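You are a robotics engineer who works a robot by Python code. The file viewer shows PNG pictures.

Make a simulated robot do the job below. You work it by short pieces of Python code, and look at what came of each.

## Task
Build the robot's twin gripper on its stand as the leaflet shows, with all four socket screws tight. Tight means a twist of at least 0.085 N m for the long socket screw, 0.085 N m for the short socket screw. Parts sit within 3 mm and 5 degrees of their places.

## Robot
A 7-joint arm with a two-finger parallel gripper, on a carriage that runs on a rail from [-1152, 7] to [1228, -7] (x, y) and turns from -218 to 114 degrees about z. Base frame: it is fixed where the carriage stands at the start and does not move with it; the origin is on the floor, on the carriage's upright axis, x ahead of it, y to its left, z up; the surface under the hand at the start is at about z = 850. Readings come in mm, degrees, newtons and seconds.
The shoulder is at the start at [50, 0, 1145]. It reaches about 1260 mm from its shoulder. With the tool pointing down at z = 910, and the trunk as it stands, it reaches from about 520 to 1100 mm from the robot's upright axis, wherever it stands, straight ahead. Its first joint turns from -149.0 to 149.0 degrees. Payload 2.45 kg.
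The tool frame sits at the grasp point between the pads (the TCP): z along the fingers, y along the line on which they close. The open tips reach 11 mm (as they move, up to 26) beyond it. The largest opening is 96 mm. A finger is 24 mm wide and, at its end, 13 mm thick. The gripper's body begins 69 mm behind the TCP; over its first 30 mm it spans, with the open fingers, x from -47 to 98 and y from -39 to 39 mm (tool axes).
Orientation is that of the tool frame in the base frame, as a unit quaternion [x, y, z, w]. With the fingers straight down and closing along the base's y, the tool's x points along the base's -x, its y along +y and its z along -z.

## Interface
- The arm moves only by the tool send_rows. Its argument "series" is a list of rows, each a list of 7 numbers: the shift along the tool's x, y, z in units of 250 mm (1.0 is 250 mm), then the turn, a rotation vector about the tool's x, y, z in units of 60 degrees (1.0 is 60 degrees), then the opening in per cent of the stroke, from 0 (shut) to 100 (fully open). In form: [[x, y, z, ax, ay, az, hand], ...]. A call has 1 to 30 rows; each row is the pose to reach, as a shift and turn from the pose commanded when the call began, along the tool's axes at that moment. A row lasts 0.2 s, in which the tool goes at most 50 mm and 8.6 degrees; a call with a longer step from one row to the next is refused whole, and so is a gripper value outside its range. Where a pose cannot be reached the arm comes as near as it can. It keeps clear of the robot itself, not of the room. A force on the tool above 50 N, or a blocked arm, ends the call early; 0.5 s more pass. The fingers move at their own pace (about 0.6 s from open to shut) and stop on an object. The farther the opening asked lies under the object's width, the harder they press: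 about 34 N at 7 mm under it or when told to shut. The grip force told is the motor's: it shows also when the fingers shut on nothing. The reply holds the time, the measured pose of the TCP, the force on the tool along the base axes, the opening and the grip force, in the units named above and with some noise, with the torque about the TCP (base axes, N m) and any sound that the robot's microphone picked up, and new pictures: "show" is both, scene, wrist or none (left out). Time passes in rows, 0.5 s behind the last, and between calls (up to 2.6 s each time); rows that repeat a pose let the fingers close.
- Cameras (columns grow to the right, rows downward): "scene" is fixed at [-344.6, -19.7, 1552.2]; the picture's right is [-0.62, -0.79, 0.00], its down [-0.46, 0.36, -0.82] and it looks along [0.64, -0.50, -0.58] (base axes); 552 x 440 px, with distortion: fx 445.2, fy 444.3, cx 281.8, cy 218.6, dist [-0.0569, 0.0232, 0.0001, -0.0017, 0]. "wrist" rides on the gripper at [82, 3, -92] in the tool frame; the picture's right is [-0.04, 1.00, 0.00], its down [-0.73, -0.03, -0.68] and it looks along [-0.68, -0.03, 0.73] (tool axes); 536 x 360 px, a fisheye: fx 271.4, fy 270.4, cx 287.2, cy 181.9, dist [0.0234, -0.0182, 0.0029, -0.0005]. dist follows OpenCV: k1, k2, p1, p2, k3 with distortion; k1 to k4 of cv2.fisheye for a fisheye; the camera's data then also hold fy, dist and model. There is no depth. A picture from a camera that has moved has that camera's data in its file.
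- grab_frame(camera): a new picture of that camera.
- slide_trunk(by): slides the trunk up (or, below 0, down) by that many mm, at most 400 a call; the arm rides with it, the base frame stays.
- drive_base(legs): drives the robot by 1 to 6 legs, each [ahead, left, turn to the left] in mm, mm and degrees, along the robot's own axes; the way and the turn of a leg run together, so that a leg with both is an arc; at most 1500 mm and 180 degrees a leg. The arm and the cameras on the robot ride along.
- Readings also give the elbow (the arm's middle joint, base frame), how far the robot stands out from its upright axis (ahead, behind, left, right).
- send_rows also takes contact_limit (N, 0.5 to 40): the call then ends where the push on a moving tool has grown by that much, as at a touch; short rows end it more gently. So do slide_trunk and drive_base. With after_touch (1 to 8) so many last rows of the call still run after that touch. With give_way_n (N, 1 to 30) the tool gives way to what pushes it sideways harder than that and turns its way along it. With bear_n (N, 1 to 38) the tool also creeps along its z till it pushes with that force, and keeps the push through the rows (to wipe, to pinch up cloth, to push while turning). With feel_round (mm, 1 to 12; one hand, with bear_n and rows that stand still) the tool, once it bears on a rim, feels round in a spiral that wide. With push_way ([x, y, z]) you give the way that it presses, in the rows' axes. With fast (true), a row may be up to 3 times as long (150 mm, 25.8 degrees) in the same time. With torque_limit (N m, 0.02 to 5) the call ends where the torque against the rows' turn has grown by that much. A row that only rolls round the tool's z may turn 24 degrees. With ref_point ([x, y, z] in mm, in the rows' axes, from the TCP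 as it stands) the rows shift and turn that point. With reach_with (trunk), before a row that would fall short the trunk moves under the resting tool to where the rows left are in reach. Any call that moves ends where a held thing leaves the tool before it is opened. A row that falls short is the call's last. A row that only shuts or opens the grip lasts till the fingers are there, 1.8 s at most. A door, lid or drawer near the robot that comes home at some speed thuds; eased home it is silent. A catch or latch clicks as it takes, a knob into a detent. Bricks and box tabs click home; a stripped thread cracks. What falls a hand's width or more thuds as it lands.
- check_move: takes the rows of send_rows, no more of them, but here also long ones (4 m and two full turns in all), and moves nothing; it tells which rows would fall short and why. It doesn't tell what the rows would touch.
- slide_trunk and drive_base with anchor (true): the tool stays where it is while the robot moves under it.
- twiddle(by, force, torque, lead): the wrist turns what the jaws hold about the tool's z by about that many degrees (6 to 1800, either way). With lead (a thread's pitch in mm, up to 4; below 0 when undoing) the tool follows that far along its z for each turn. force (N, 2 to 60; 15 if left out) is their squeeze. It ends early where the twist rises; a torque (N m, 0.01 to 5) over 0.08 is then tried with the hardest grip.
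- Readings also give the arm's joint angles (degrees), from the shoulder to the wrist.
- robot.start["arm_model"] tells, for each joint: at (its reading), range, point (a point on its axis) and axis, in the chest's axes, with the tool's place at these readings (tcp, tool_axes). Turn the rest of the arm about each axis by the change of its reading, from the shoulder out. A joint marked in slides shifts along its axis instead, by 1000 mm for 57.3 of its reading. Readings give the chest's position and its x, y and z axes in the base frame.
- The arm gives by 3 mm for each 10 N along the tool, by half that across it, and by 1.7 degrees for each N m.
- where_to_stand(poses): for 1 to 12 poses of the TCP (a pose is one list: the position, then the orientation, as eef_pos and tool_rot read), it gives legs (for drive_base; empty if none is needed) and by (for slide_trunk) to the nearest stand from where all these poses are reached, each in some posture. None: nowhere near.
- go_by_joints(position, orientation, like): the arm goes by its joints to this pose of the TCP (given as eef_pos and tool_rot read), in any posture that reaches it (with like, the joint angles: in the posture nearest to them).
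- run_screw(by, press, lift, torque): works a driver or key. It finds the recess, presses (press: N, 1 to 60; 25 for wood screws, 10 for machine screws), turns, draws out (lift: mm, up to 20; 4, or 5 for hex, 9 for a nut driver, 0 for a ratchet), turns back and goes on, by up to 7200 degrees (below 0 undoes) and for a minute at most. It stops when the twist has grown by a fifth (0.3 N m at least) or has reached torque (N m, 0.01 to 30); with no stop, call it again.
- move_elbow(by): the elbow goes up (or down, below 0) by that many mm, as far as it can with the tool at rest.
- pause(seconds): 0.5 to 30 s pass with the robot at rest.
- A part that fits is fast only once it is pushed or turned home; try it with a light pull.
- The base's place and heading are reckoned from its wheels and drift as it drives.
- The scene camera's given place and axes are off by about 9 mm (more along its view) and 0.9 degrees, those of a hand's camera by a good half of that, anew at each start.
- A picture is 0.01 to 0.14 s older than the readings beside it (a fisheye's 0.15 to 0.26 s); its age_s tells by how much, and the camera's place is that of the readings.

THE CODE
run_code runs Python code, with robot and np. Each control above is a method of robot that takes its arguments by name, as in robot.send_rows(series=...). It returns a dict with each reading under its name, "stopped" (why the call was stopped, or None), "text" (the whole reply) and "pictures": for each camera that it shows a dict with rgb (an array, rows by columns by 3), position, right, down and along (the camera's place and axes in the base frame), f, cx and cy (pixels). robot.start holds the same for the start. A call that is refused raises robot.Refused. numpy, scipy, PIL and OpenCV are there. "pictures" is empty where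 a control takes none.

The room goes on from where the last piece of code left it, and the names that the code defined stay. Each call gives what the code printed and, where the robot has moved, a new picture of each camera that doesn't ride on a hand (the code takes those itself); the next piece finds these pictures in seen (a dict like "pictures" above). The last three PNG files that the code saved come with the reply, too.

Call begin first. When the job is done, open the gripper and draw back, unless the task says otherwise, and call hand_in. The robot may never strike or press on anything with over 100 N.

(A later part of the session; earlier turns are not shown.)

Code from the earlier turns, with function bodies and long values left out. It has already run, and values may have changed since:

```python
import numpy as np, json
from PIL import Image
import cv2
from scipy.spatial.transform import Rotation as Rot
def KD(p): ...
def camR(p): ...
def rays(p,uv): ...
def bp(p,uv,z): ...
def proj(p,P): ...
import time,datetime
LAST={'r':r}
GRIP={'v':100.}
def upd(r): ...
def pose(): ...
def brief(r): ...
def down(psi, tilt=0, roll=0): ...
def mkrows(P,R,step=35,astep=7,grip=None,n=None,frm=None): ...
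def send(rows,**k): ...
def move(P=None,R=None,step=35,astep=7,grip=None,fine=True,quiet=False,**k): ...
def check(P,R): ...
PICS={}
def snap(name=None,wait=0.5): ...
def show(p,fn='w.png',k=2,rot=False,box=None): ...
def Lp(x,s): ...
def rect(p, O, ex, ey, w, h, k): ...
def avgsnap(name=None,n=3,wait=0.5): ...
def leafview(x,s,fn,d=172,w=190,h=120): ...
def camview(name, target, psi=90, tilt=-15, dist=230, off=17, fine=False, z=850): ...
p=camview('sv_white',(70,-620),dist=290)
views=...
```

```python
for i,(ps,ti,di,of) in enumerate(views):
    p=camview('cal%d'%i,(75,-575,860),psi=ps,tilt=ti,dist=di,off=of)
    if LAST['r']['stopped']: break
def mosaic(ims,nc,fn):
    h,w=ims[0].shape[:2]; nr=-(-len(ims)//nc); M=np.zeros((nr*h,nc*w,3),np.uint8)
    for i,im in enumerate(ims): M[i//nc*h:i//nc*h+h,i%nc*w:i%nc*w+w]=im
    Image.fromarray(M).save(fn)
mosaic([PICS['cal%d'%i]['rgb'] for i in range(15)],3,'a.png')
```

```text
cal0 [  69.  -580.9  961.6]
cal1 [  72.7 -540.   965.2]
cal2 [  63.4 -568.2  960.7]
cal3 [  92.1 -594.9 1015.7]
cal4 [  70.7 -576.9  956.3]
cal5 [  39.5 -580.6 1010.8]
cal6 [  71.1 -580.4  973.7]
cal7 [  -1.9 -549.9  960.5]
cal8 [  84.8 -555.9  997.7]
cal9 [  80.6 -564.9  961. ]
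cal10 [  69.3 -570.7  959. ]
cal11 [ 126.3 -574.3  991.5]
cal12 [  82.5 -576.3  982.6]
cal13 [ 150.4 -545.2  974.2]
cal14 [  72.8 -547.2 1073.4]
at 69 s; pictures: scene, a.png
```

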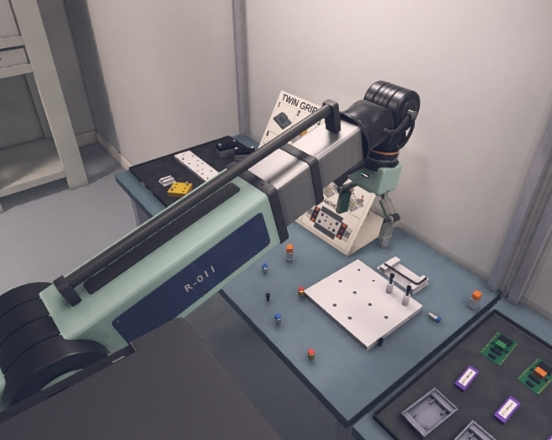

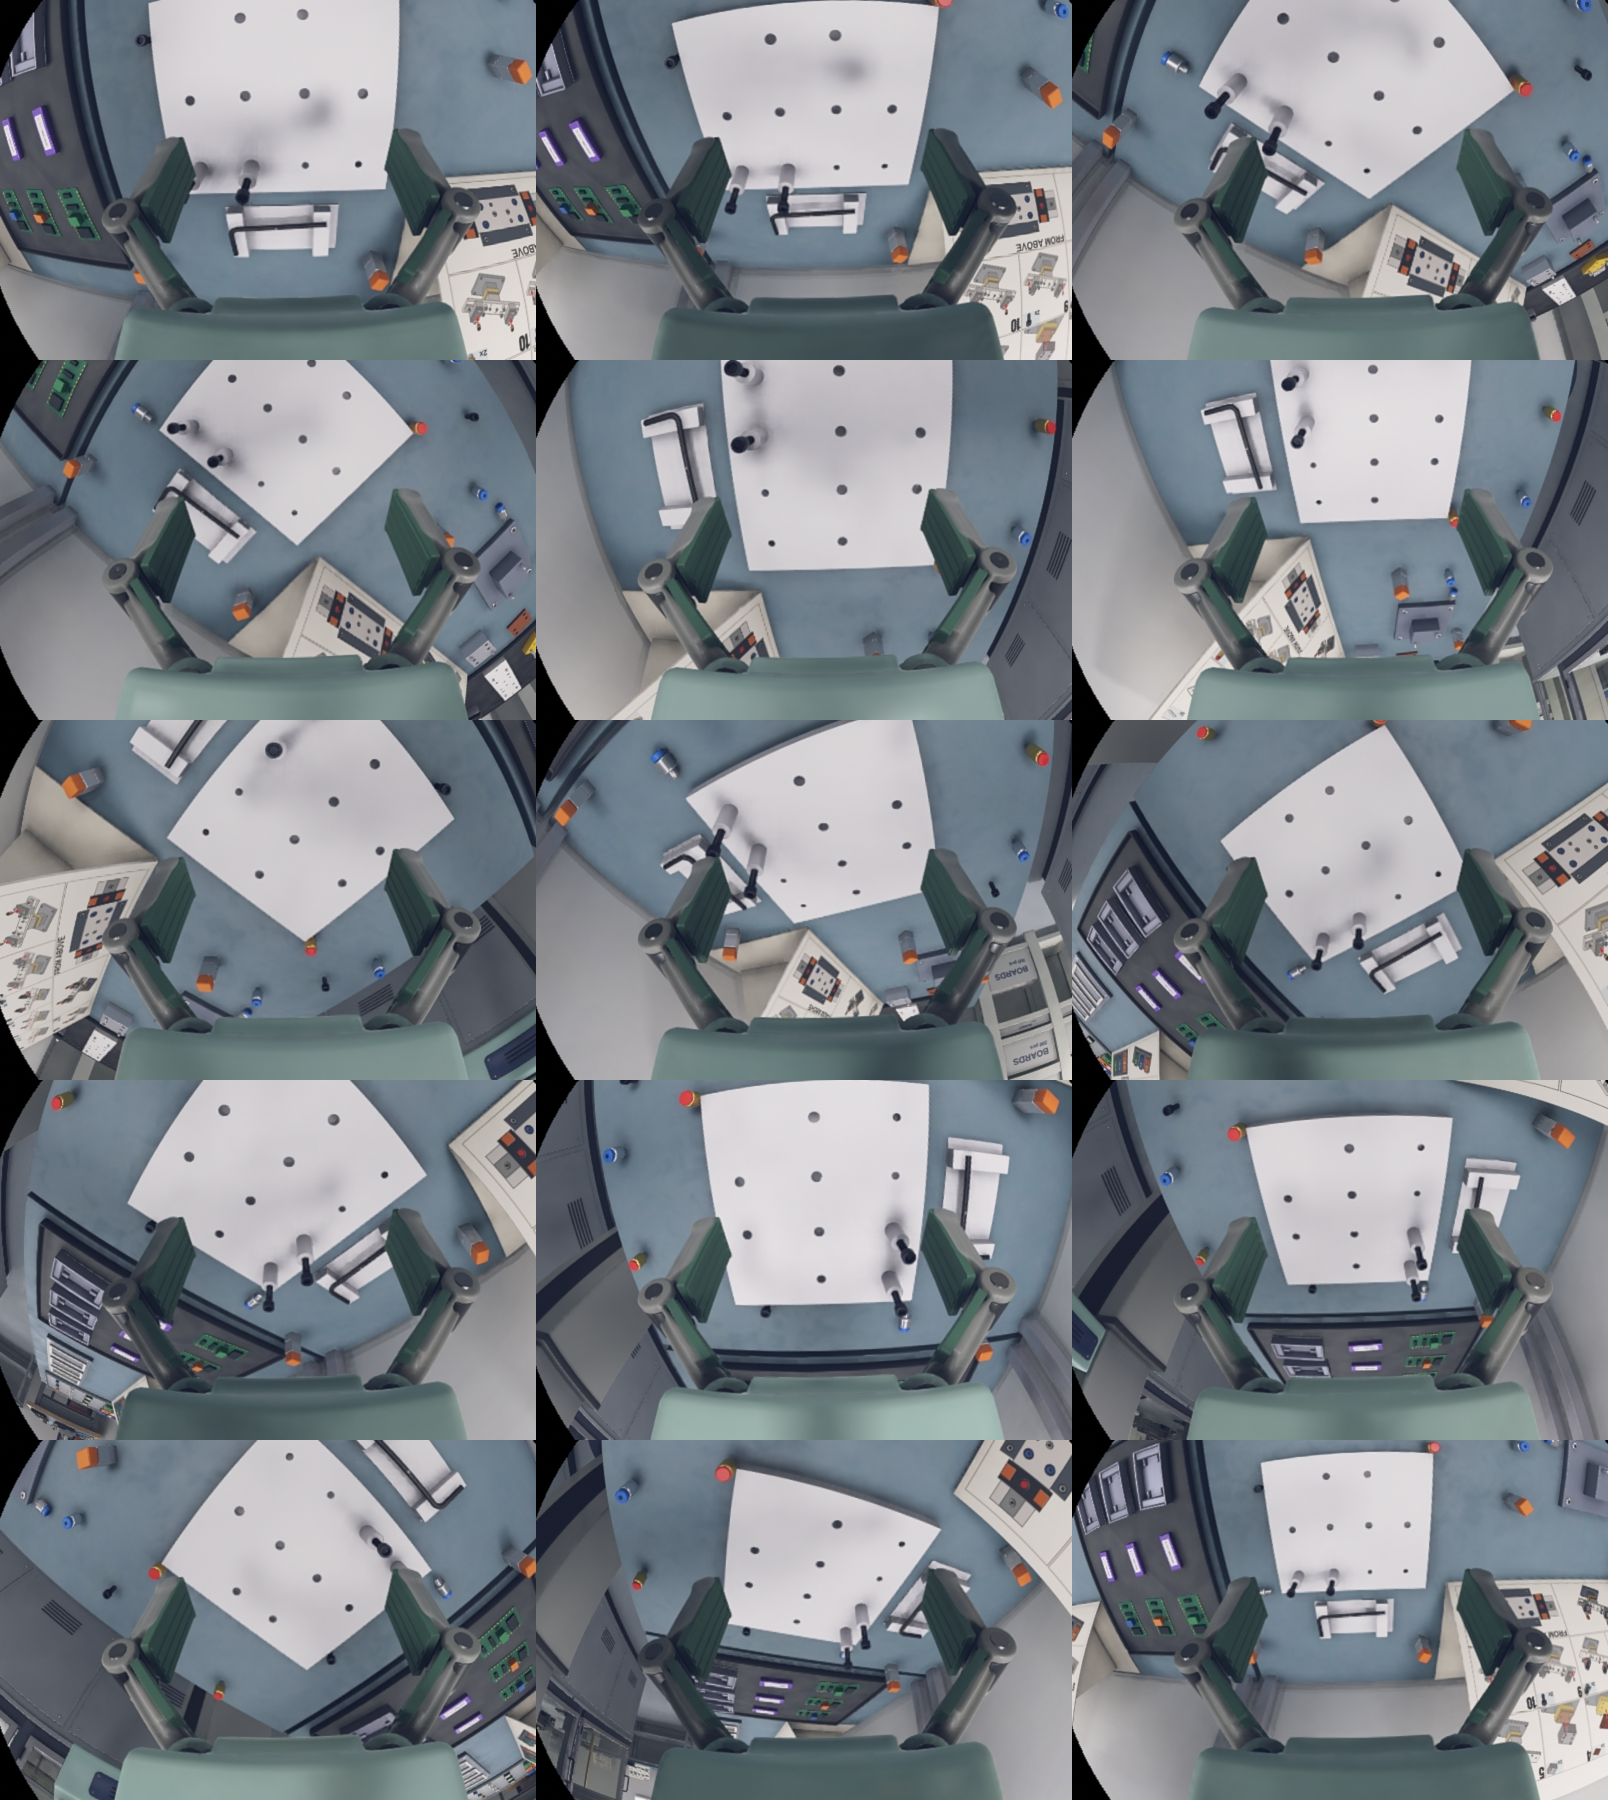

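```python
from scipy import ndimage as ndi
from scipy.optimize import least_squares
H0=bp(PICS['cal1'],[(234,39),(299,35),(191,116),(244,112),(300,109),(355,109),(300,167),(348,166)],860); print(H0)
def blobs(p,thr=0.78):
    g=p['rgb'].astype(np.float32).mean(2); G=cv2.resize(g,None,fx=4,fy=4,interpolation=cv2.INTER_CUBIC)
    bg=cv2.resize(cv2.morphologyEx(cv2.GaussianBlur(g,(0,0),1),cv2.MORPH_CLOSE,np.ones((19,19),np.uint8)),None,fx=4,fy=4)
    m=(G<thr*bg); lab,n=ndi.label(m); out=[]
    for i,sl in enumerate(ndi.find_objects(lab)):
        mm=lab[sl]==i+1; a=mm.sum()/16
        if a<6 or a>200: continue
        yy,xx=np.nonzero(mm); yy=yy+sl[0].start; xx=xx+sl[1].start
        if bg[yy,xx].mean()<150: continue
        ev=np.linalg.eigvalsh(np.cov(xx,yy)); fill=mm.sum()/(4*np.pi*np.sqrt(ev.prod()))
        if fill<0.96 or ev[1]/ev[0]>4: continue
        if yy.min()<2: continue
        out.append(((xx.mean()+.5)/4-.5,(yy.mean()+.5)/4-.5,a))
    return np.array(out)
OBS=[]
for i in range(15):
    p=PICS['cal%d'%i]; b=blobs(p); uv=proj(p,H0)
    for j in range(8):
        d=np.linalg.norm(b[:,:2]-uv[j],axis=1); k=d.argmin()
        if d[k]<16: OBS.append((i,j,b[k,0],b[k,1]))
print(len(OBS))
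def corr(p,c):
    q=dict(p); R=camR(p); q['position']=p['position']+R@c[:3]; R2=R@Rot.from_rotvec(c[3:6]).as_matrix()
    q['right'],q['down'],q['along']=R2.T
    if len(c)>6: q['f']=p['f']*(1+c[6]); q['fy']=p['fy']*(1+c[6]); q['cx']=p['cx']+c[7]; q['cy']=p['cy']+c[8]
    return q
def res(x,nc):
    c=x[:nc]; P=x[nc:].reshape(-1,3); qs=[corr(PICS['cal%d'%i],c) for i in range(15)]
    return np.concatenate([proj(qs[i],P[j])[0]-(u,v) for i,j,u,v in OBS])
for nc in (6,9):
    s=least_squares(res,np.r_[np.zeros(nc),H0.ravel()],args=(nc,),loss='soft_l1',f_scale=0.5,x_scale='jac')
    e=res(s.x,nc).reshape(-1,2); print(nc,s.x[:3],np.degrees(s.x[3:6]),s.x[6:nc]*[100,1,1][:nc-6],'rms',np.sqrt((e**2).mean()))
    print(s.x[nc:].reshape(-1,3))
    for i in range(15):
        m=[k for k,o in enumerate(OBS) if o[0]==i]; print(i,len(m),e[m].mean(0),e[m].std(0))
    if nc==6: s6=s
```

```text
[[  37.53 -499.53  860.  ]
 [  83.3  -499.55  860.  ]
 [  -8.   -560.09  860.  ]
 [  37.75 -560.21  860.  ]
 [  82.96 -559.74  860.  ]
 [ 127.79 -560.28  860.  ]
 [  82.31 -620.46  860.  ]
 [ 127.82 -620.81  860.  ]]
118
6 [-0.37  3.78  6.95] [-0.22 -0.04  0.66] [] rms 0.6897411078483809
[[  39.28 -506.54  862.  ]
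 [  83.82 -506.99  862.25]
 [  -5.83 -565.11  862.15]
 [  38.61 -565.68  862.16]
 [  83.05 -566.23  862.17]
 [ 127.56 -566.78  862.3 ]
 [  82.28 -625.59  862.09]
 [ 126.76 -626.13  862.22]]
0 8 [ 0.45 -1.07] [0.06 0.11]
1 8 [0.65 0.11] [0.05 0.07]
2 7 [-0.34 -0.01] [0.07 0.05]
3 7 [-0.13  0.79] [0.15 0.1 ]
4 8 [-0.38 -0.29] [0.1  0.04]
5 8 [1.23 0.28] [0.15 0.17]
6 8 [-1.43 -1.15] [0.2  0.24]
7 8 [0.93 0.22] [0.26 0.14]
8 8 [-0.17  0.72] [0.07 0.08]
9 8 [0.09 0.77] [0.07 0.13]
10 8 [-0.29  0.29] [0.1  0.14]
11 8 [-0.04 -1.14] [0.14 0.1 ]
12 8 [0.56 0.25] [0.12 0.1 ]
13 8 [-1.23 -0.16] [0.16 0.14]
14 8 [-0.06 -0.69] [0.05 0.06]
9 [-0.47  3.59  8.77] [-1.04 -0.56  0.58] [-0.98 -2.53  3.43] rms 0.6845781841854568
[[  39.24 -506.49  862.  ]
 [  83.82 -506.98  862.19]
 [  -5.87 -565.04  862.34]
 [  38.59 -565.67  862.3 ]
 [  83.03 -566.23  862.29]
 [ 127.56 -566.75  862.36]
 [  82.31 -625.62  862.18]
 [ 126.85 -626.13  862.3 ]]
0 8 [ 0.42 -1.06] [0.13 0.12]
1 8 [0.63 0.1 ] [0.08 0.12]
2 7 [-0.34 -0.02] [0.15 0.06]
3 7 [-0.16  0.88] [0.17 0.19]
4 8 [-0.33 -0.32] [0.09 0.09]
5 8 [1.24 0.37] [0.13 0.13]
6 8 [-1.4  -1.11] [0.2  0.18]
7 8 [0.96 0.18] [0.26 0.13]
8 8 [-0.18  0.7 ] [0.11 0.12]
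9 8 [0.09 0.8 ] [0.17 0.16]
10 8 [-0.26  0.26] [0.11 0.15]
11 8 [-0.02 -1.14] [0.18 0.09]
12 8 [0.54 0.25] [0.13 0.13]
13 8 [-1.2  -0.17] [0.18 0.08]
14 8 [-0.09 -0.52] [0.1  0.09]
at 69 s; pictures: none, as the robot has not moved
```

```python
CAL=s6.x[:6].copy(); HW=s6.x[6:].reshape(-1,3)
def holeobs(p,H=None):
    H=HW if H is None else H
    b=blobs(p); uv=proj(corr(p,CAL),H); o=[]
    for j in range(len(H)):
        d=np.linalg.norm(b[:,:2]-uv[j],axis=1); k=d.argmin()
        if d[k]<7: o.append((j,b[k,0],b[k,1]))
    return np.array(o)
def shiftfit(p):
    o=holeobs(p); q=corr(p,CAL); J=o[:,0].astype(int)
    s=least_squares(lambda t:(proj(q,HW[J]-t)-o[:,1:]).ravel(),np.zeros(3)); return s.x,np.sqrt((s.fun**2).mean())
P0=np.array([72,-545,965.]); move(P0,down(90))
def rel(d,n=None,step=35,grip=None,**k):
    p0,R0=pose(); return send(mkrows(p0+np.array(d,float),R0,step=step,n=n,grip=grip),**k)
TEST=[]
for d in ([15,0,0],[-15,0,0],[0,15,0],[0,-15,0],[0,0,15],[0,0,-15],[15,0,0],[-15,0,0],[0,0,15],[0,0,-15]):
    rel(-np.array(d),n=2); rel(d,n=2); p=avgsnap(n=2); t,e=shiftfit(p); TEST.append(p)
    print(d,'read',p['tcp']-P0,'vis-read',t,'rms %.2f'%e,'vis',p['tcp']-P0+t,LAST['r']['joint angles'],p['along'].round(4).tolist())
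```

```text
t=71.1 pos [70.6, -544.9, 964.6] yaw 89.7 z [0.007, 0.001, -1.0] F [-1.7, 0.3, -0.2] T [0.0, 0.02, -0.03] w 95.9 g 0.1  ["joints allow a turn about the tool's z of: [170.0, -170.0]"]
[15, 0, 0] read [ 0.  -0.7  1.7] vis-read [ 1.31  0.71 -0.87] rms 0.10 vis [1.31 0.01 0.83] [87.8, 93.9, 2.0, 3.1, 0.3, -93.9, 2.0] [-0.0219, -0.6792, -0.7336]
[-15, 0, 0] read [-1.  -1.8 -0.4] vis-read [ 1.59 -0.06 -0.31] rms 0.06 vis [ 0.59 -1.86 -0.71] [87.9, 93.8, 2.0, 3.0, 0.3, -93.8, 1.9] [-0.022, -0.6785, -0.7343]
[0, 15, 0] read [ 0.5 -1.1 -0.2] vis-read [ 1.62 -0.13 -0.27] rms 0.07 vis [ 2.12 -1.23 -0.47] [87.8, 93.9, 2.0, 3.0, 0.3, -93.8, 2.0] [-0.0219, -0.6784, -0.7344]
[0, -15, 0] read [ 0.8 -1.6 -1. ] vis-read [ 1.35  0.41 -0.06] rms 0.08 vis [ 2.15 -1.19 -1.06] [87.8, 93.8, 2.0, 3.1, 0.3, -93.8, 2.0] [-0.023, -0.6783, -0.7345]
[0, 0, 15] read [ 0.8 -1.4 -0.1] vis-read [ 1.45  0.15 -0.38] rms 0.08 vis [ 2.25 -1.25 -0.48] [87.8, 93.9, 2.0, 3.0, 0.3, -93.9, 2.0] [-0.0208, -0.6786, -0.7342]
[0, 0, -15] read [ 0.3 -0.3  0.8] vis-read [0.26 0.67 0.03] rms 0.08 vis [0.56 0.37 0.83] [87.7, 93.9, 2.0, 3.0, 0.3, -93.8, 2.1] [-0.0214, -0.6787, -0.7341]
[15, 0, 0] read [ 0.8 -0.8 -0.6] vis-read [-0.1   0.04 -0.35] rms 0.08 vis [ 0.7  -0.76 -0.95] [87.8, 93.9, 2.0, 3.0, 0.3, -93.8, 2.0] [-0.0208, -0.6777, -0.735]
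[-15, 0, 0] read [ 0.2 -1.5  0.7] vis-read [-0.19  0.02 -0.4 ] rms 0.09 vis [ 0.01 -1.48  0.3 ] [87.8, 93.9, 2.0, 3.0, 0.3, -93.9, 2.0] [-0.0208, -0.6777, -0.735]
[0, 0, 15] read [ 0.9 -1.4  1.1] vis-read [-0.15  0.05 -0.33] rms 0.09 vis [ 0.75 -1.35  0.77] [87.7, 93.8, 2.0, 3.0, 0.3, -93.8, 2.1] [-0.0208, -0.6776, -0.735]
[0, 0, -15] read [ 1.5 -0.6  1.3] vis-read [-1.08  1.32 -0.73] rms 0.08 vis [0.42 0.72 0.57] [87.7, 94.0, 2.0, 3.0, 0.3, -94.0, 2.1] [-0.0196, -0.6795, -0.7334]
at 94 s; pictures: scene
```

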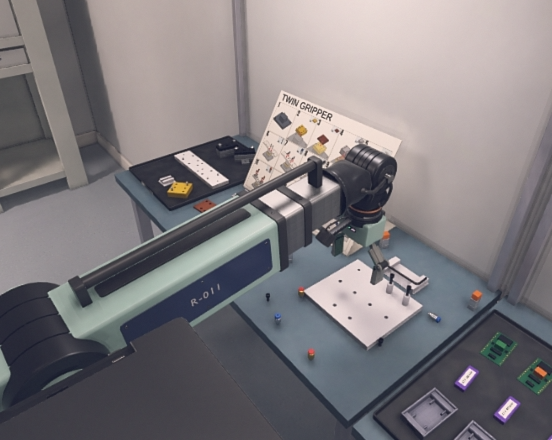

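```python
t0=time.time()
P0=np.array([90,-545,900.]); move(P0,down(90))
def pnp6(p,H=None):
    H=HW if H is None else H
    o=holeobs(p,H); q=corr(p,CAL); J=o[:,0].astype(int); c=p['tcp']+p['R'].apply([0,0,25])
    f=lambda x:(proj(q,Rot.from_rotvec(x[3:]).inv().apply(H[J]-c-x[:3])+c)-o[:,1:]).ravel()
    s=least_squares(f,np.zeros(6),x_scale=[1,1,1,.01,.01,.01]); return s.x[:3],np.degrees(s.x[3:]),np.sqrt((s.fun**2).mean()),len(o)
cum=np.zeros(3)
for d in [[0,0,0]]*3+[[.6,0,0]]*4+[[-.6,0,0]]*5+[[0,.6,0]]*4+[[0,-.6,0]]*5+[[0,0,-2]]*4:
    rel(d,n=1); cum+=d; p=avgsnap(n=1); t,a,e,n=pnp6(p)
    print(cum,'read',p['tcp']-P0,'vis',p['tcp']+p['R'].apply([0,0,25])+[0,0,25]-P0+t,'dt',t,'da',a,'%.2f'%e,n)
print(time.time()-t0)
```

```text
t=96.4 pos [90.4, -543.8, 899.0] yaw 90.2 z [-0.004, -0.001, -1.0] F [0.8, -0.8, 1.0] T [0.01, -0.01, 0.02] w 95.9 g 0.1  ["joints allow a turn about the tool's z of: [160.0, -170.0]"]
[0. 0. 0.] read [ 0.3  1.1 -0.9] vis [0.13 1.47 0.45] dt [-0.13  0.34  1.35] da [ 0.06  0.12 -0.03] 0.02 7
[0. 0. 0.] read [ 0.3  1.  -1. ] vis [0.14 1.46 0.36] dt [-0.13  0.43  1.36] da [ 0.07  0.12 -0.03] 0.02 7
[0. 0. 0.] read [ 0.3  1.1 -1. ] vis [0.14 1.49 0.35] dt [-0.13  0.35  1.35] da [ 0.06  0.13 -0.03] 0.02 7
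[0.6 0.  0. ] read [ 1.9  1.4 -0.6] vis [ 2.26  1.44 -0.1 ] dt [0.39 0.   0.5 ] da [ 0.15  0.08 -0.05] 0.04 7
[1.2 0.  0. ] read [ 1.9  1.4 -0.6] vis [ 2.25  1.45 -0.18] dt [0.39 0.02 0.42] da [ 0.13  0.06 -0.04] 0.03 7
[1.8 0.  0. ] read [ 2.2 -0.5  1.7] vis [ 1.58 -0.31  3.07] dt [-0.58  0.16  1.37] da [ 0.05  0.12 -0.02] 0.03 7
[2.4 0.  0. ] read [1.7 1.1 0.6] vis [2.9  2.43 2.53] dt [1.23 1.29 1.93] da [ 0.13  0.13 -0.11] 0.02 7
[1.8 0.  0. ] read [1.8 1.1 0.6] vis [2.91 2.39 2.53] dt [1.14 1.25 1.93] da [ 0.12  0.14 -0.11] 0.03 7
[1.2 0.  0. ] read [2.8 1.6 0. ] vis [3.74 1.65 0.3 ] dt [0.97 0.02 0.3 ] da [ 0.19  0.13 -0.07] 0.06 7
[0.6 0.  0. ] read [2.8 1.6 0. ] vis [3.65 1.69 0.29] dt [0.89 0.06 0.29] da [ 0.18  0.13 -0.06] 0.04 7
[-0.  0.  0.] read [ 1.6  1.5 -1.3] vis [ 2.54  1.41 -0.38] dt [ 0.97 -0.12  0.92] da [ 0.16  0.14 -0.02] 0.03 7
[-0.6  0.   0. ] read [-0.9  1.7 -0.9] vis [-1.27  2.03 -0.15] dt [-0.33  0.29  0.75] da [ 0.11  0.15 -0.04] 0.02 7
[-0.6  0.6  0. ] read [-0.8  1.7 -0.8] vis [-1.25  2.03 -0.04] dt [-0.41  0.3   0.76] da [ 0.12  0.15 -0.04] 0.02 7
[-0.6  1.2  0. ] read [ 0.   2.7 -2.2] vis [-0.35  3.63 -1.03] dt [-0.32  0.9   1.17] da [ 0.07  0.05 -0.07] 0.03 7
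[-0.6  1.8  0. ] read [-0.1  2.7 -2.2] vis [-0.36  3.64 -1.01] dt [-0.22  0.9   1.19] da [ 0.08  0.04 -0.08] 0.03 7
[-0.6  2.4  0. ] read [1.  2.5 0.1] vis [1.8  2.65 1.07] dt [0.83 0.12 0.97] da [ 0.08 -0.04  0.11] 0.03 7
[-0.6  1.8  0. ] read [-0.7  3.3 -0.6] vis [-0.09  3.35 -0.02] dt [0.65 0.02 0.58] da [-0.02  0.    0.05] 0.03 7
[-0.6  1.2  0. ] read [-0.6  3.3 -0.6] vis [-0.09  3.34 -0.03] dt [0.55 0.   0.57] da [-0.04 -0.01  0.07] 0.03 7
[-0.6  0.6  0. ] read [ 0.2  1.1 -0.5] vis [-0.13  1.55  0.55] dt [-0.3   0.42  1.05] da [0.16 0.04 0.01] 0.05 7
[-0.6 -0.   0. ] read [-0.4  0.8 -0.3] vis [0.16 1.25 0.46] dt [0.59 0.42 0.76] da [ 0.13  0.11 -0.01] 0.05 6
[-0.6 -0.6  0. ] read [0.  1.7 0.3] vis [0.41 2.73 1.5 ] dt [0.44 1.   1.2 ] da [ 0.13  0.1  -0.05] 0.04 7
[-0.6 -0.6 -2. ] read [ 0.7  0.7 -1.4] vis [ 1.12  0.44 -0.45] dt [ 0.46 -0.29  0.95] da [ 0.14  0.15 -0.03] 0.03 6
[-0.6 -0.6 -4. ] read [ 1.3  1.1 -3.2] vis [ 1.6   1.35 -3.03] dt [0.34 0.21 0.17] da [ 0.06  0.09 -0.12] 0.02 6
[-0.6 -0.6 -6. ] read [ 0.8  0.6 -6.7] vis [ 0.2   0.16 -4.72] dt [-0.56 -0.48  1.98] da [ 0.07  0.12 -0.14] 0.04 6
[-0.6 -0.6 -8. ] read [ 0.5  0.9 -8.6] vis [ 1.63  0.85 -7.27] dt [ 1.17 -0.08  1.33] da [ 0.14 -0.01  0.03] 0.02 5
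77.45590138435364
at 120 s; pictures: scene
```

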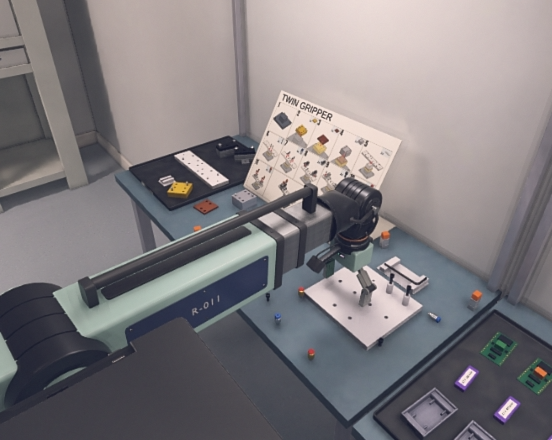

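```python
def rep(tag):
    p=avgsnap(n=1); t,a,e,n=pnp6(p)
    print(tag,'read',p['tcp']-P0,'vis',p['tcp']+p['R'].apply([0,0,25])+[0,0,25]-P0+t,'dt',t,'da',a,'%.2f'%e,n,LAST['r']['chest position'],LAST['r']['joint angles'])
rep('start')
for by in (3,8,-8,-3,10):
    r=upd(robot.slide_trunk(by=by)); rep('trunk %g'%by)
for by in (-5,-5,10):
    r=upd(robot.slide_trunk(by=by,contact_limit=4)); rep('trunkC %g'%by)
print(r['text'])
for d in ([0,0,-3],[0,0,-3],[0,0,6],[2,0,0],[-2,0,0]):
    rel(d,n=3,contact_limit=4); rep('slow %s'%d)
```

```text
start read [ 0.5  0.9 -8.6] vis [ 1.66  0.85 -7.26] dt [ 1.19 -0.09  1.34] da [0.14 0.02 0.02] 0.02 5 [0.3, -0.4, 1144.0] [85.8, 86.2, 2.0, 3.0, 0.0, -86.2, 4.0]
trunk 3 read [ 0.   1.4 -5.2] vis [ 1.22  0.79 -4.53] dt [ 1.29 -0.61  0.67] da [0.08 0.03 0.03] 0.03 6 [-0.1, 0.5, 1147.7] [85.8, 86.3, 2.0, 3.0, -0.1, -86.3, 4.0]
trunk 8 read [-0.3  0.9  3.6] vis [-0.89  1.44  4.34] dt [-0.56  0.51  0.74] da [ 0.07  0.09 -0.02] 0.03 7 [-0.6, 0.1, 1157.5] [85.8, 86.0, 2.0, 3.0, 0.0, -86.0, 4.0]
trunk -8 read [ 0.   0.8 -5.3] vis [ 0.14  1.   -5.08] dt [0.17 0.16 0.22] da [0.08 0.03 0.09] 0.03 6 [0.1, -0.7, 1148.5] [85.8, 86.1, 2.0, 3.0, 0.0, -86.1, 4.0]
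trunk -3 read [ 0.4  0.9 -8.7] vis [ 0.86  0.91 -7.28] dt [ 0.49 -0.02  1.42] da [-0.    0.06 -0.01] 0.06 5 [-0.8, 0.1, 1144.0] [85.8, 86.3, 2.0, 3.0, -0.1, -86.2, 4.0]
trunk 10 read [0.  0.5 1.3] vis [-0.69  1.15  2.21] dt [-0.66  0.62  0.91] da [0.06 0.04 0.09] 0.04 7 [-0.3, 0.4, 1153.2] [85.8, 86.3, 2.0, 3.0, 0.0, -86.3, 4.0]
trunkC -5 read [ 0.7  0.4 -2.6] vis [ 1.57  0.26 -1.27] dt [ 0.91 -0.17  1.33] da [ 0.15  0.02 -0.08] 0.04 6 [0.1, -0.5, 1150.6] [85.8, 86.2, 2.0, 3.0, 0.0, -86.1, 4.0]
trunkC -5 read [ 0.   0.8 -7.5] vis [-0.22  1.28 -6.78] dt [-0.18  0.45  0.72] da [ 0.03  0.17 -0.11] 0.02 5 [0.1, 0.6, 1145.8] [85.8, 86.1, 2.0, 3.0, 0.0, -86.0, 4.0]
trunkC 10 read [0.9 0.7 2.2] vis [0.94 0.45 1.96] dt [ 0.08 -0.28 -0.24] da [ 0.09  0.03 -0.02] 0.04 7 [-0.1, 0.5, 1154.4] [85.8, 86.3, 2.0, 3.0, 0.0, -86.2, 4.0]
time: 131.7
eef_pos: [90.9, -544.3, 902.0]
tool_rot: [0.706, 0.708, 0.0, -0.001]
wrist_force: [0.5, 0.5, -0.2]
wrist_torque: [-0.06, -0.02, 0.02]
grip_width: 95.9
grasp_force: 0.1
joint angles: [85.8, 86.2, 2.0, 3.0, 0.0, -86.2, 4.0]
elbow: [82.6, -445.1, 1125.9]
trunk travel left (down, up): [-660.0, 50.0]
robot x, y, heading: [3.3, 0.9, -0.1]
stands out: [1438.0, 1363.0, 241.0, 591.0]
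chest position: [-0.1, 0.5, 1154.5]
chest axes: [[1.0, 0.0, 0.0], [0.0, 1.0, 0.0], [0.0, 0.0, 1.0]]
slow [0, 0, -3] read [-0.6  0.8 -1.2] vis [-0.23  1.26 -0.04] dt [0.4  0.42 1.16] da [-0.05  0.04  0.  ] 0.03 6 [-0.1, 0.5, 1154.4] [85.8, 85.9, 2.0, 3.0, 0.0, -85.9, 4.0]
slow [0, 0, -3] read [-0.4  0.5 -4. ] vis [ 0.33  0.74 -3.93] dt [0.77 0.2  0.07] da [ 0.11  0.11 -0.  ] 0.03 6 [-0.1, 0.5, 1154.4] [85.8, 85.6, 2.0, 3.0, 0.0, -85.6, 4.0]
slow [0, 0, 6] read [-0.7  0.7  2.8] vis [-0.27  0.63  2.81] dt [ 0.46 -0.1   0.01] da [ 0.1   0.01 -0.  ] 0.04 7 [-0.1, 0.5, 1154.4] [85.8, 86.2, 2.0, 3.0, 0.0, -86.2, 4.0]
slow [2, 0, 0] read [ 1.1 -0.1  2.2] vis [ 2.17 -0.07  2.62] dt [ 1.1  -0.01  0.42] da [ 0.05  0.05 -0.04] 0.04 7 [-0.1, 0.5, 1154.4] [85.7, 86.2, 2.0, 3.0, 0.0, -86.2, 4.1]
slow [-2, 0, 0] read [-0.6  0.4  1.1] vis [-0.64  0.21  1.83] dt [-0.01 -0.22  0.73] da [ 0.11 -0.09 -0.07] 0.04 7 [-0.1, 0.5, 1154.4] [85.8, 86.2, 2.0, 3.0, 0.0, -86.2, 4.0]
at 140 s; pictures: scene
```

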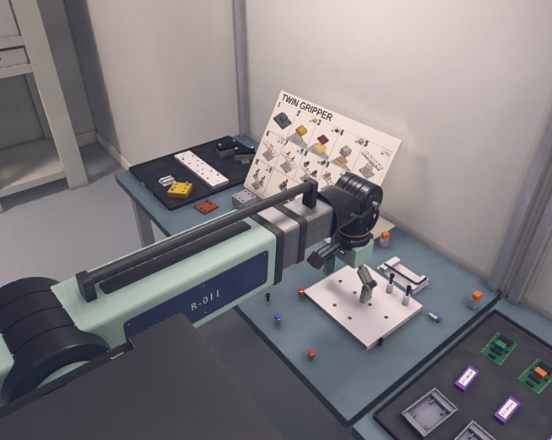

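```python
def vispos():
    p=avgsnap(n=1); t,a,e,n=pnp6(p); return p['tcp']+p['R'].apply([0,0,25])+[0,0,25]-P0+t, p['tcp']-P0
def zrows(dz,n,hold=0): 
    rows=[[0,0,dz*i/n/250,0,0,0,GRIP['v']] for i in range(1,n+1)]; return rows+[rows[-1]]*hold
for tag,n,hold,k in (('plain n1',1,0,{}),('plain n10',10,0,{}),('plain n3 hold4',3,4,{}),('contact n3',3,0,dict(contact_limit=4)),('contact n12',12,0,dict(contact_limit=4))):
    V=[];Rd=[]
    for i in range(10):
        dz=4 if i%2==0 else -4
        send(zrows(dz,n,hold),**k); v,rd=vispos(); o=np.array([0,0,4*(i%2==0)]); V.append(v+o); Rd.append(rd+o)
    V=np.array(V);Rd=np.array(Rd)
    print(tag,'true mean',V.mean(0),'sd',V.std(0,ddof=1),'read mean',Rd.mean(0),'sd',Rd.std(0,ddof=1),'diff sd',(V-Rd).std(0,ddof=1)); print(V.T)
```

```text
plain n1 true mean [0.78 1.19 2.04] sd [1.29 1.23 0.72] read mean [0.23 0.87 1.54] sd [0.87 0.99 0.55] diff sd [0.93 0.6  0.37]
[[ 1.79 -0.66  2.29  0.47  0.77  1.91  1.17 -1.33 -0.63  2.03]
 [ 1.56  2.12  3.15  2.77  1.39  0.5  -0.22  0.78 -0.51  0.36]
 [ 0.87  2.    2.45  1.7   3.38  2.51  1.38  2.25  1.45  2.37]]
plain n10 true mean [-0.4   0.68  2.24] sd [0.67 1.17 0.89] read mean [-0.38  0.41  1.31] sd [0.66 0.93 0.45] diff sd [0.37 0.55 0.7 ]
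[[-0.6   0.37 -0.27  0.61 -1.57 -0.98 -0.49 -1.   -0.05 -0.04]
 [ 1.25  1.93  2.08  1.67  1.21  1.03 -0.28 -0.72 -1.16 -0.19]
 [ 1.05  3.85  2.29  2.2   2.66  1.42  2.99  1.81  1.23  2.91]]
plain n3 hold4 true mean [0.4  1.5  2.35] sd [0.86 1.2  0.96] read mean [-0.17  0.89  1.41] sd [0.7  0.96 0.8 ] diff sd [0.56 0.66 0.62]
[[ 2.32  0.6   0.16 -0.   -1.    1.1   0.19  0.46  0.29 -0.14]
 [ 0.69  1.16  3.26  1.44  2.43  2.04  0.95  3.15 -0.18  0.03]
 [ 1.84  3.09  2.26  2.29  2.25  2.78  1.32  0.92  4.37  2.39]]
contact n3 true mean [0.76 0.66 3.03] sd [0.64 0.91 0.97] read mean [0.57 0.66 2.24] sd [0.65 0.5  0.5 ] diff sd [0.57 0.59 0.81]
[[ 1.17  1.52  0.17  0.56  0.09  0.08  0.29  0.55  1.76  1.39]
 [-1.33  1.01  1.07  0.36 -0.09  1.58  0.32  1.53  0.58  1.59]
 [ 3.15  2.87  1.93  4.22  1.65  3.25  3.09  2.66  2.54  4.91]]
contact n12 true mean [0.56 0.63 2.46] sd [1.44 0.56 0.77] read mean [0.36 0.65 1.78] sd [0.96 0.36 0.37] diff sd [0.65 0.55 0.65]
[[ 1.68  1.16  0.14  0.57  0.7   2.77 -2.14 -1.47  1.15  1.03]
 [ 0.12  0.85  0.63  1.39  0.11  0.5  -0.2   0.41  0.93  1.54]
 [ 2.61  2.91  3.45  2.53  2.15  1.42  2.32  2.31  1.27  3.68]]
at 246 s; pictures: scene
```

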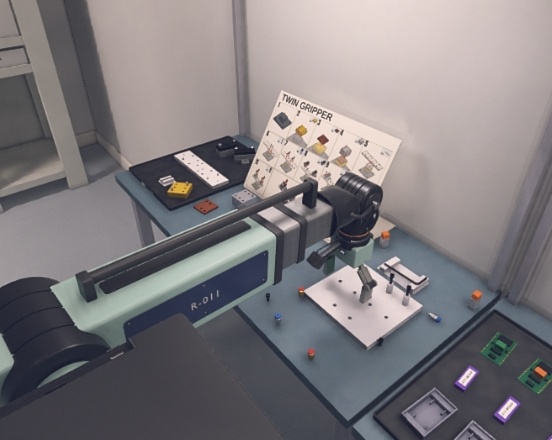

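```python
print(vispos())
r=send([[0,0,0,0,0,0,100]],bear_n=3); brief(r); print(vispos())
```

```text
(array([1.04, 1.53, 3.78]), array([0.5, 0.6, 1.9]))
t=246.4 pos [90.5, -544.4, 901.9] yaw 90.2 z [-0.001, 0.001, -1.0] F [-0.7, -0.4, 0.0] T [0.03, -0.01, 0.05] w 95.9 g 0.1  ["joints allow a turn about the tool's z of: [160.0, -170.0]"]
(array([1.04, 1.54, 3.68]), array([0.5, 0.6, 1.9]))
at 247 s; pictures: scene
```

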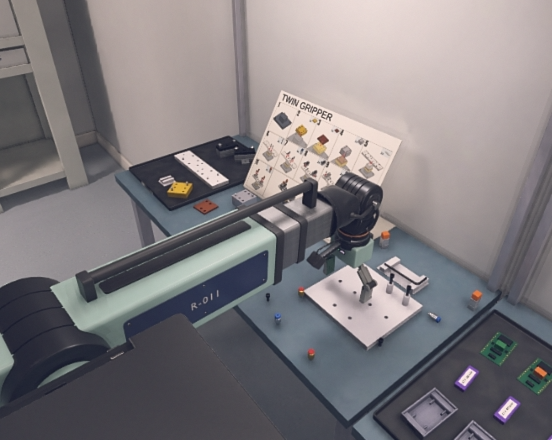

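```python
for i in range(4):
    r=send([[0,0,0,0,0,0,100]]*3,bear_n=3); brief(r); print(vispos())
    if pose()[0][2]<884: break
```

```text
t=247.9 pos [90.0, -543.5, 897.7] yaw 90.2 z [-0.001, 0.001, -1.0] F [-0.14, -0.31, 0.02] T [0.02, -0.03, -0.02] w 95.9 g 0.1  ["joints allow a turn about the tool's z of: [160.0, -170.0]"]
(array([-0.09,  2.3 , -1.58]), array([ 0. ,  1.5, -2.3]))
t=249.5 pos [90.3, -545.3, 895.4] yaw 90.2 z [-0.001, 0.001, -1.0] F [0.23, 0.34, 0.19] T [-0.02, 0.0, 0.03] w 95.9 g 0.0  ["joints allow a turn about the tool's z of: [160.0, -170.0]"]
(array([ 1.86, -0.31, -3.94]), array([ 0.3, -0.3, -4.6]))
t=251.0 pos [90.8, -545.7, 894.0] yaw 90.2 z [-0.001, 0.001, -1.0] F [0.13, -0.07, -0.12] T [0.0, 0.01, 0.02] w 95.9 g 0.1  ["joints allow a turn about the tool's z of: [160.0, -170.0]"]
(array([ 0.2 , -0.93, -4.55]), array([ 0.8, -0.7, -6.1]))
t=252.4 pos [89.7, -544.5, 889.6] yaw 90.2 z [-0.001, 0.001, -1.0] F [0.23, -0.41, -0.13] T [-0.02, -0.01, 0.01] w 95.9 g 0.0  ["joints allow a turn about the tool's z of: [160.0, -170.0]"]
(array([ 0.63, -0.2 , -9.71]), array([ -0.3,   0.5, -10.5]))
at 253 s; pictures: scene
```

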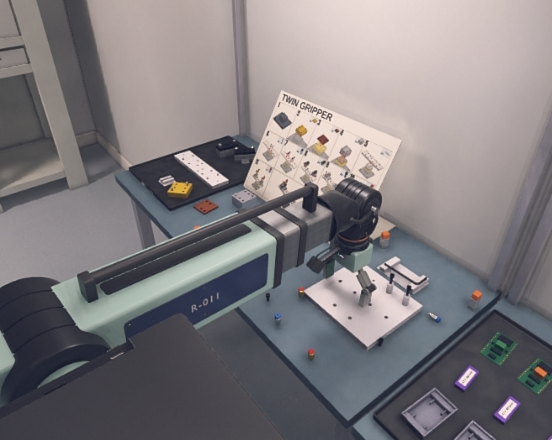

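```python
C={'p':None,'R':None,'n':0}
def resync():
    C['p'],C['R']=pose(); C['n']=1
def cmd(): return C['p'].copy(),C['R']
def send(rows,**k):
    rows=[[float(x) for x in row] for row in rows]
    r=upd(robot.send_rows(series=rows,**k)); GRIP['v']=rows[-1][6]
    if r['stopped'] or any(a in k for a in ('bear_n','give_way_n','ref_point')) or 'short' in r['text']:
        resync()
    else:
        l=np.array(rows[-1]); moved=np.abs(l[:3]).max()*250>1.5 or np.abs(l[3:6]).max()*60>1
        C['p']=C['p']+C['R'].apply(l[:3]*250); C['R']=C['R']*Rot.from_rotvec(np.radians(l[3:6]*60))
        if moved and np.linalg.norm(r['wrist_force'])<4.5 and FREE['v']:
            pm,Rm=pose(); C['n']=min(C['n']+1,12)
            if np.linalg.norm(pm-C['p'])>5: print('cmd/meas differ',pm-C['p']); C['n']=1
            g=1/C['n']; C['p']=C['p']+g*(pm-C['p']); C['R']=C['R']*Rot.from_rotvec(g*(C['R'].inv()*Rm).as_rotvec())
    return r
FREE={'v':True}
def move(P=None,R=None,step=35,astep=7,grip=None,quiet=False,fine=None,n=None,hold=0,**k):
    p0,R0=cmd(); P=p0 if P is None else np.array(P,float); R=R0 if R is None else R
    for it in range(12):
        rows=mkrows(P,R,step,astep,grip,n=n,frm=cmd()); rows=rows+[rows[-1]]*hold
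        r=send(rows[:30],**k)
        if r['stopped']: brief(r); return r
        if len(rows)<=30: break
    if not quiet: brief(r)
    return r
def rel(d,**k): return move(cmd()[0]+np.array(d,float),**k)
def grip(w_mm=None,pct=None,rows=1,quiet=False):
    g=pct if pct is not None else 100*w_mm/96
    r=send([[0,0,0,0,0,0,g]]*rows)
    if not quiet: brief(r)
    return r
def snap(name=None,wait=0.5):
    if wait: upd(robot.pause(seconds=wait))
    p=robot.grab_frame(camera='wrist')['pictures']['wrist']; p=dict(p); p['tcp'],p['R']=pose(); p['w']=LAST['r']['grip_width']; p['cmd'],p['cmdR']=cmd()
    if name: PICS[name]=p
    return p
resync()
move([83,-548,908],down(90))
for i,ps in enumerate((135,180,225,160,110,65,20,-20,-60,0,45,90)):
    move([83,-548,908],down(ps),quiet=True); p=avgsnap('cal%d'%(15+i),n=2); print(ps,p['tcp'],C['p'],pnp6(p))
```

```text
t=253.6 pos [82.6, -548.6, 908.3] yaw 90.2 z [-0.001, 0.001, -1.0] F [-0.3, 1.3, -0.4] T [-0.01, -0.04, -0.01] w 95.9 g 0.0  ["joints allow a turn about the tool's z of: [160.0, -170.0]"]
135 [  83.1 -548.1  909.7] [  83.03 -548.03  908.57] (array([-0.11, -0.27, -0.01]), array([ 0.01, -0.  ,  0.13]), np.float64(0.061461274446414395), 7)
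180 [  84.5 -548.8  909.7] [  83.38 -548.2   908.42] (array([-1.  , -0.11,  0.15]), array([-0.24, -0.35, -0.05]), np.float64(0.08849788798432769), 4)
225 [  83.2 -547.7  908.8] [  83.04 -547.94  908.16] (array([-0.1 , -1.09,  0.72]), array([ 0.01, -0.46, -0.02]), np.float64(0.10353665990586128), 6)
160 [  83.6 -548.   908.7] [  83.1  -548.    908.12] (array([ 0.25, -0.07,  0.43]), array([ 0.09, -0.15, -0.07]), np.float64(0.04423685516528527), 4)
110 [  83.7 -547.7  908.9] [  83.1  -547.96  908.13] (array([-0.4 , -0.76,  0.6 ]), array([ 0.  ,  0.02, -0.03]), np.float64(0.0345655087704281), 6)
65 [  83.8 -548.4  907. ] [  83.1  -548.06  907.88] (array([-0.32, -0.55,  0.59]), array([0.11, 0.03, 0.02]), np.float64(0.042844839486054075), 5)
20 [  82.8 -548.9  907. ] [  82.98 -548.1   907.89] (array([ 1.04, -0.13,  0.44]), array([-0.09,  0.17,  0.12]), np.float64(0.05646881816620408), 7)
-20 [  82.1 -547.5  908.5] [  82.91 -547.95  908.05] (array([ 0.75, -1.09,  0.6 ]), array([ 0.08, -0.05,  0.05]), np.float64(0.07337123139494578), 6)
-60 [  82.  -547.5  908.5] [  82.91 -547.95  908.05] (array([-0.16, -1.79,  0.78]), array([ 0.13, -0.26,  0.06]), np.float64(0.0709319275882465), 5)
0 [  83.2 -547.6  906.4] [  83.02 -547.97  907.87] (array([ 1.2 , -0.55,  0.77]), array([ 0.05, -0.02,  0.09]), np.float64(0.05328533708579681), 7)
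45 [  82.3 -547.7  907.1] [  82.94 -547.98  907.92] (array([ 0.43, -0.38,  0.32]), array([0.02, 0.22, 0.02]), np.float64(0.045227199073747816), 7)
90 [  83.5 -549.3  907.8] [  83.04 -548.11  907.98] (array([-0.4 ,  0.97, -0.08]), array([0.04, 0.05, 0.07]), np.float64(0.11309928945317561), 7)
at 283 s; pictures: scene
```

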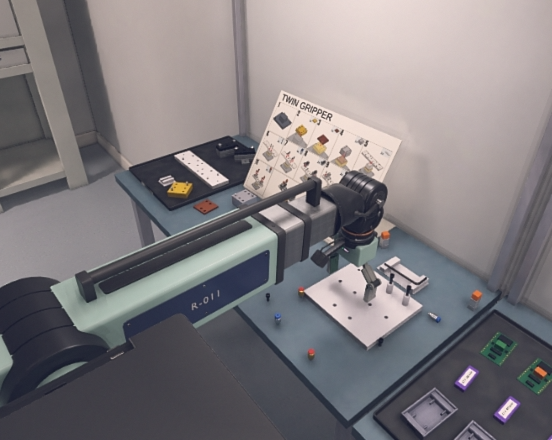

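```python
VW=[PICS['cal%d'%i] for i in range(27)]
Rn=Rot.from_matrix([p['R'].inv().as_matrix()@camR(p) for p in VW]).mean(); tn=np.mean([p['R'].inv().apply(p['position']-p['tcp']) for p in VW],0)
print(Rn.as_matrix().round(4).tolist(),tn,np.std([p['R'].inv().apply(p['position']-p['tcp']) for p in VW],0))
K0=dict(f=271.4,fy=270.4,cx=287.2,cy=181.9,dist=np.array([0.0234,-0.0182,0.0029,-0.0005]))
def projc(c,K=K0):
    D=K['dist']; r=np.hypot(c[...,0],c[...,1]); th=np.arctan2(r,c[...,2]); t2=th*th
    s=th*(1+t2*(D[0]+t2*(D[1]+t2*(D[2]+t2*D[3]))))/np.maximum(r,1e-9)
    return np.stack([K['f']*c[...,0]*s+K['cx'],K['fy']*c[...,1]*s+K['cy']],-1)
def toolpose(p):
    R=Rot.from_matrix(camR(p))*Rn.inv(); return p['position']-R.apply(tn),R
OB=[holeobs(p) for p in VW]; TP=[toolpose(p) for p in VW]
def res2(x,intr):
    t=tn+x[:3]; Rc=Rn*Rot.from_rotvec(x[3:6]); H=x[10:34].reshape(8,3); E=x[34:].reshape(-1,6); out=[]
    K=dict(K0)
    if intr: K.update(f=K0['f']*(1+x[6]/100),fy=K0['fy']*(1+x[7]/100),cx=K0['cx']+x[8],cy=K0['cy']+x[9])
    for (P,R),o,e in zip(TP,OB,E):
        R2=Rot.from_rotvec(e[3:])*R; c=(R2*Rc).inv().apply(H[o[:,0].astype(int)]-(P+e[:3]+R2.apply(t)))
        out.append((projc(c,K)-o[:,1:]).ravel()/0.08)
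    out+= [E[:,:3].ravel()/0.55,E[:,3:].ravel()/np.radians(0.08),x[6:10]/[1,1,3,3]]
    return np.concatenate(out)
SOL={}
for intr in (0,1):
    x0=np.r_[Rn.apply(CAL[:3]),CAL[3:6],np.zeros(4),HW.ravel(),np.zeros(27*6)]
    s=least_squares(res2,x0,args=(intr,),loss='soft_l1',f_scale=2,x_scale='jac',max_nfev=30); SOL[intr]=s
    cov=np.linalg.inv(s.jac.T@s.jac); sd=np.sqrt(np.diag(cov)); E=s.x[34:].reshape(-1,6)
    print('t',tn+s.x[:3],sd[:3],'rot',np.degrees(s.x[3:6]),np.degrees(sd[3:6]),'intr',s.x[6:10],sd[6:10],'cost',s.cost)
    print(s.x[10:34].reshape(8,3)); print('E sd',E[:,:3].std(0),np.degrees(E[:,3:].std(0)),'pix rms',0.08*np.sqrt((s.fun[:-166]**2).mean()))
```

```text
[[-0.0403, -0.7333, -0.6787], [0.9992, -0.0297, -0.0272], [-0.0002, -0.6792, 0.7339]] [ 81.49   3.54 -90.69] [1.03 1.21 0.64]
t [ 75.43   2.87 -90.25] [0.28 0.29 1.03] rot [-0.33  0.04  0.38] [0.03 0.11 0.13] intr [-0. -0. -0. -0.] [1. 1. 3. 3.] cost 114.40891839201814
[[  38.7  -505.9   862.89]
 [  83.52 -506.24  862.92]
 [  -6.55 -565.23  862.96]
 [  38.22 -565.63  862.9 ]
 [  83.03 -565.99  862.86]
 [ 127.9  -566.36  862.91]
 [  82.54 -625.74  862.95]
 [ 127.38 -626.12  862.96]]
E sd [0.41 0.62 0.39] [0.05 0.04 0.05] pix rms 0.053814789468943025
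t [ 75.4    2.85 -90.55] [0.32 0.3  1.05] rot [-0.39  0.04  0.38] [0.19 0.14 0.13] intr [ 0.33  0.27 -0.06  0.66] [0.22 0.26 0.51 1.03] cost 107.2599023060478
[[  38.79 -506.04  862.94]
 [  83.5  -506.37  862.97]
 [  -6.34 -565.24  862.97]
 [  38.33 -565.62  862.97]
 [  83.02 -565.98  862.95]
 [ 127.78 -566.34  862.97]
 [  82.54 -625.57  863.01]
 [ 127.26 -625.95  863.01]]
E sd [0.41 0.63 0.39] [0.04 0.04 0.05] pix rms 0.05044313083015792
at 283 s; pictures: none, as the robot has not moved
```

```python
A=[];b=[]
for p in VW:
    A.append(np.c_[p['R'].as_matrix(),np.eye(3)]); b.append(p['position']-p['tcp'])
A=np.vstack(A); b=np.concatenate(b); x,*_=np.linalg.lstsq(A,b,rcond=None); print(x,(A@x-b).reshape(-1,3).std(0))
for p in VW: print(p['R'].inv().apply(p['position']-p['tcp']), np.degrees((Rn.inv()*p['R'].inv()*Rot.from_matrix(camR(p))).as_rotvec()))
```

```text
[ 81.66   3.2  -91.33   1.1   -0.51  -0.66] [0.76 0.76 0.66]
[ 80.56   5.23 -90.82] [-0.08 -0.02 -0.05]
[ 81.54   4.09 -89.92] [ 0.07 -0.11  0.03]
[ 80.66   4.5  -90.8 ] [ 0.02 -0.07 -0.  ]
[ 81.65   3.16 -91.22] [ 0.06  0.03 -0.04]
[ 81.32   1.7  -91.19] [-0.16  0.1   0.11]
[ 81.22   2.96 -90.64] [-0.03 -0.08 -0.07]
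[ 79.76   2.21 -90.89] [0.06 0.09 0.08]
[ 79.88   1.92 -90.29] [ 0.05 -0.05  0.  ]
[ 80.74   5.17 -90.06] [ 0.01 -0.14  0.03]
[ 82.81   4.63 -90.23] [ 0.03 -0.07  0.05]
[ 82.     4.1  -91.38] [0.06 0.16 0.03]
[ 81.87   2.18 -91.06] [-0.07  0.22 -0.07]
[ 83.35   2.8  -91.01] [ 0.11 -0.05 -0.04]
[ 81.92   5.77 -90.99] [ 0.07  0.02 -0.07]
[ 79.66   3.26 -89.88] [-0.13  0.15 -0.12]
[ 80.2    4.42 -90.9 ] [-0.01  0.01 -0.03]
[ 80.5    3.08 -89.49] [-0.01  0.01  0.  ]
[ 81.69   2.73 -89.75] [-0.14 -0.1   0.11]
[ 81.43   2.5  -89.9 ] [-0.15  0.01  0.05]
[ 81.47   4.46 -90.4 ] [ 0.05 -0.    0.02]
[ 82.03   3.92 -91.92] [-0.05  0.01  0.03]
[ 82.04   3.67 -91.06] [ 0.05 -0.03  0.11]
[ 83.78   2.82 -90.1 ] [-0.06 -0.06 -0.14]
[ 82.77   0.81 -90.27] [ 0.09 -0.02  0.04]
[ 82.03   3.65 -91.27] [ 0.03  0.01 -0.08]
[ 82.42   5.06 -91.86] [ 0.11 -0.05 -0.03]
[ 80.97   4.87 -91.42] [0.01 0.03 0.02]
at 283 s; pictures: none, as the robot has not moved
```

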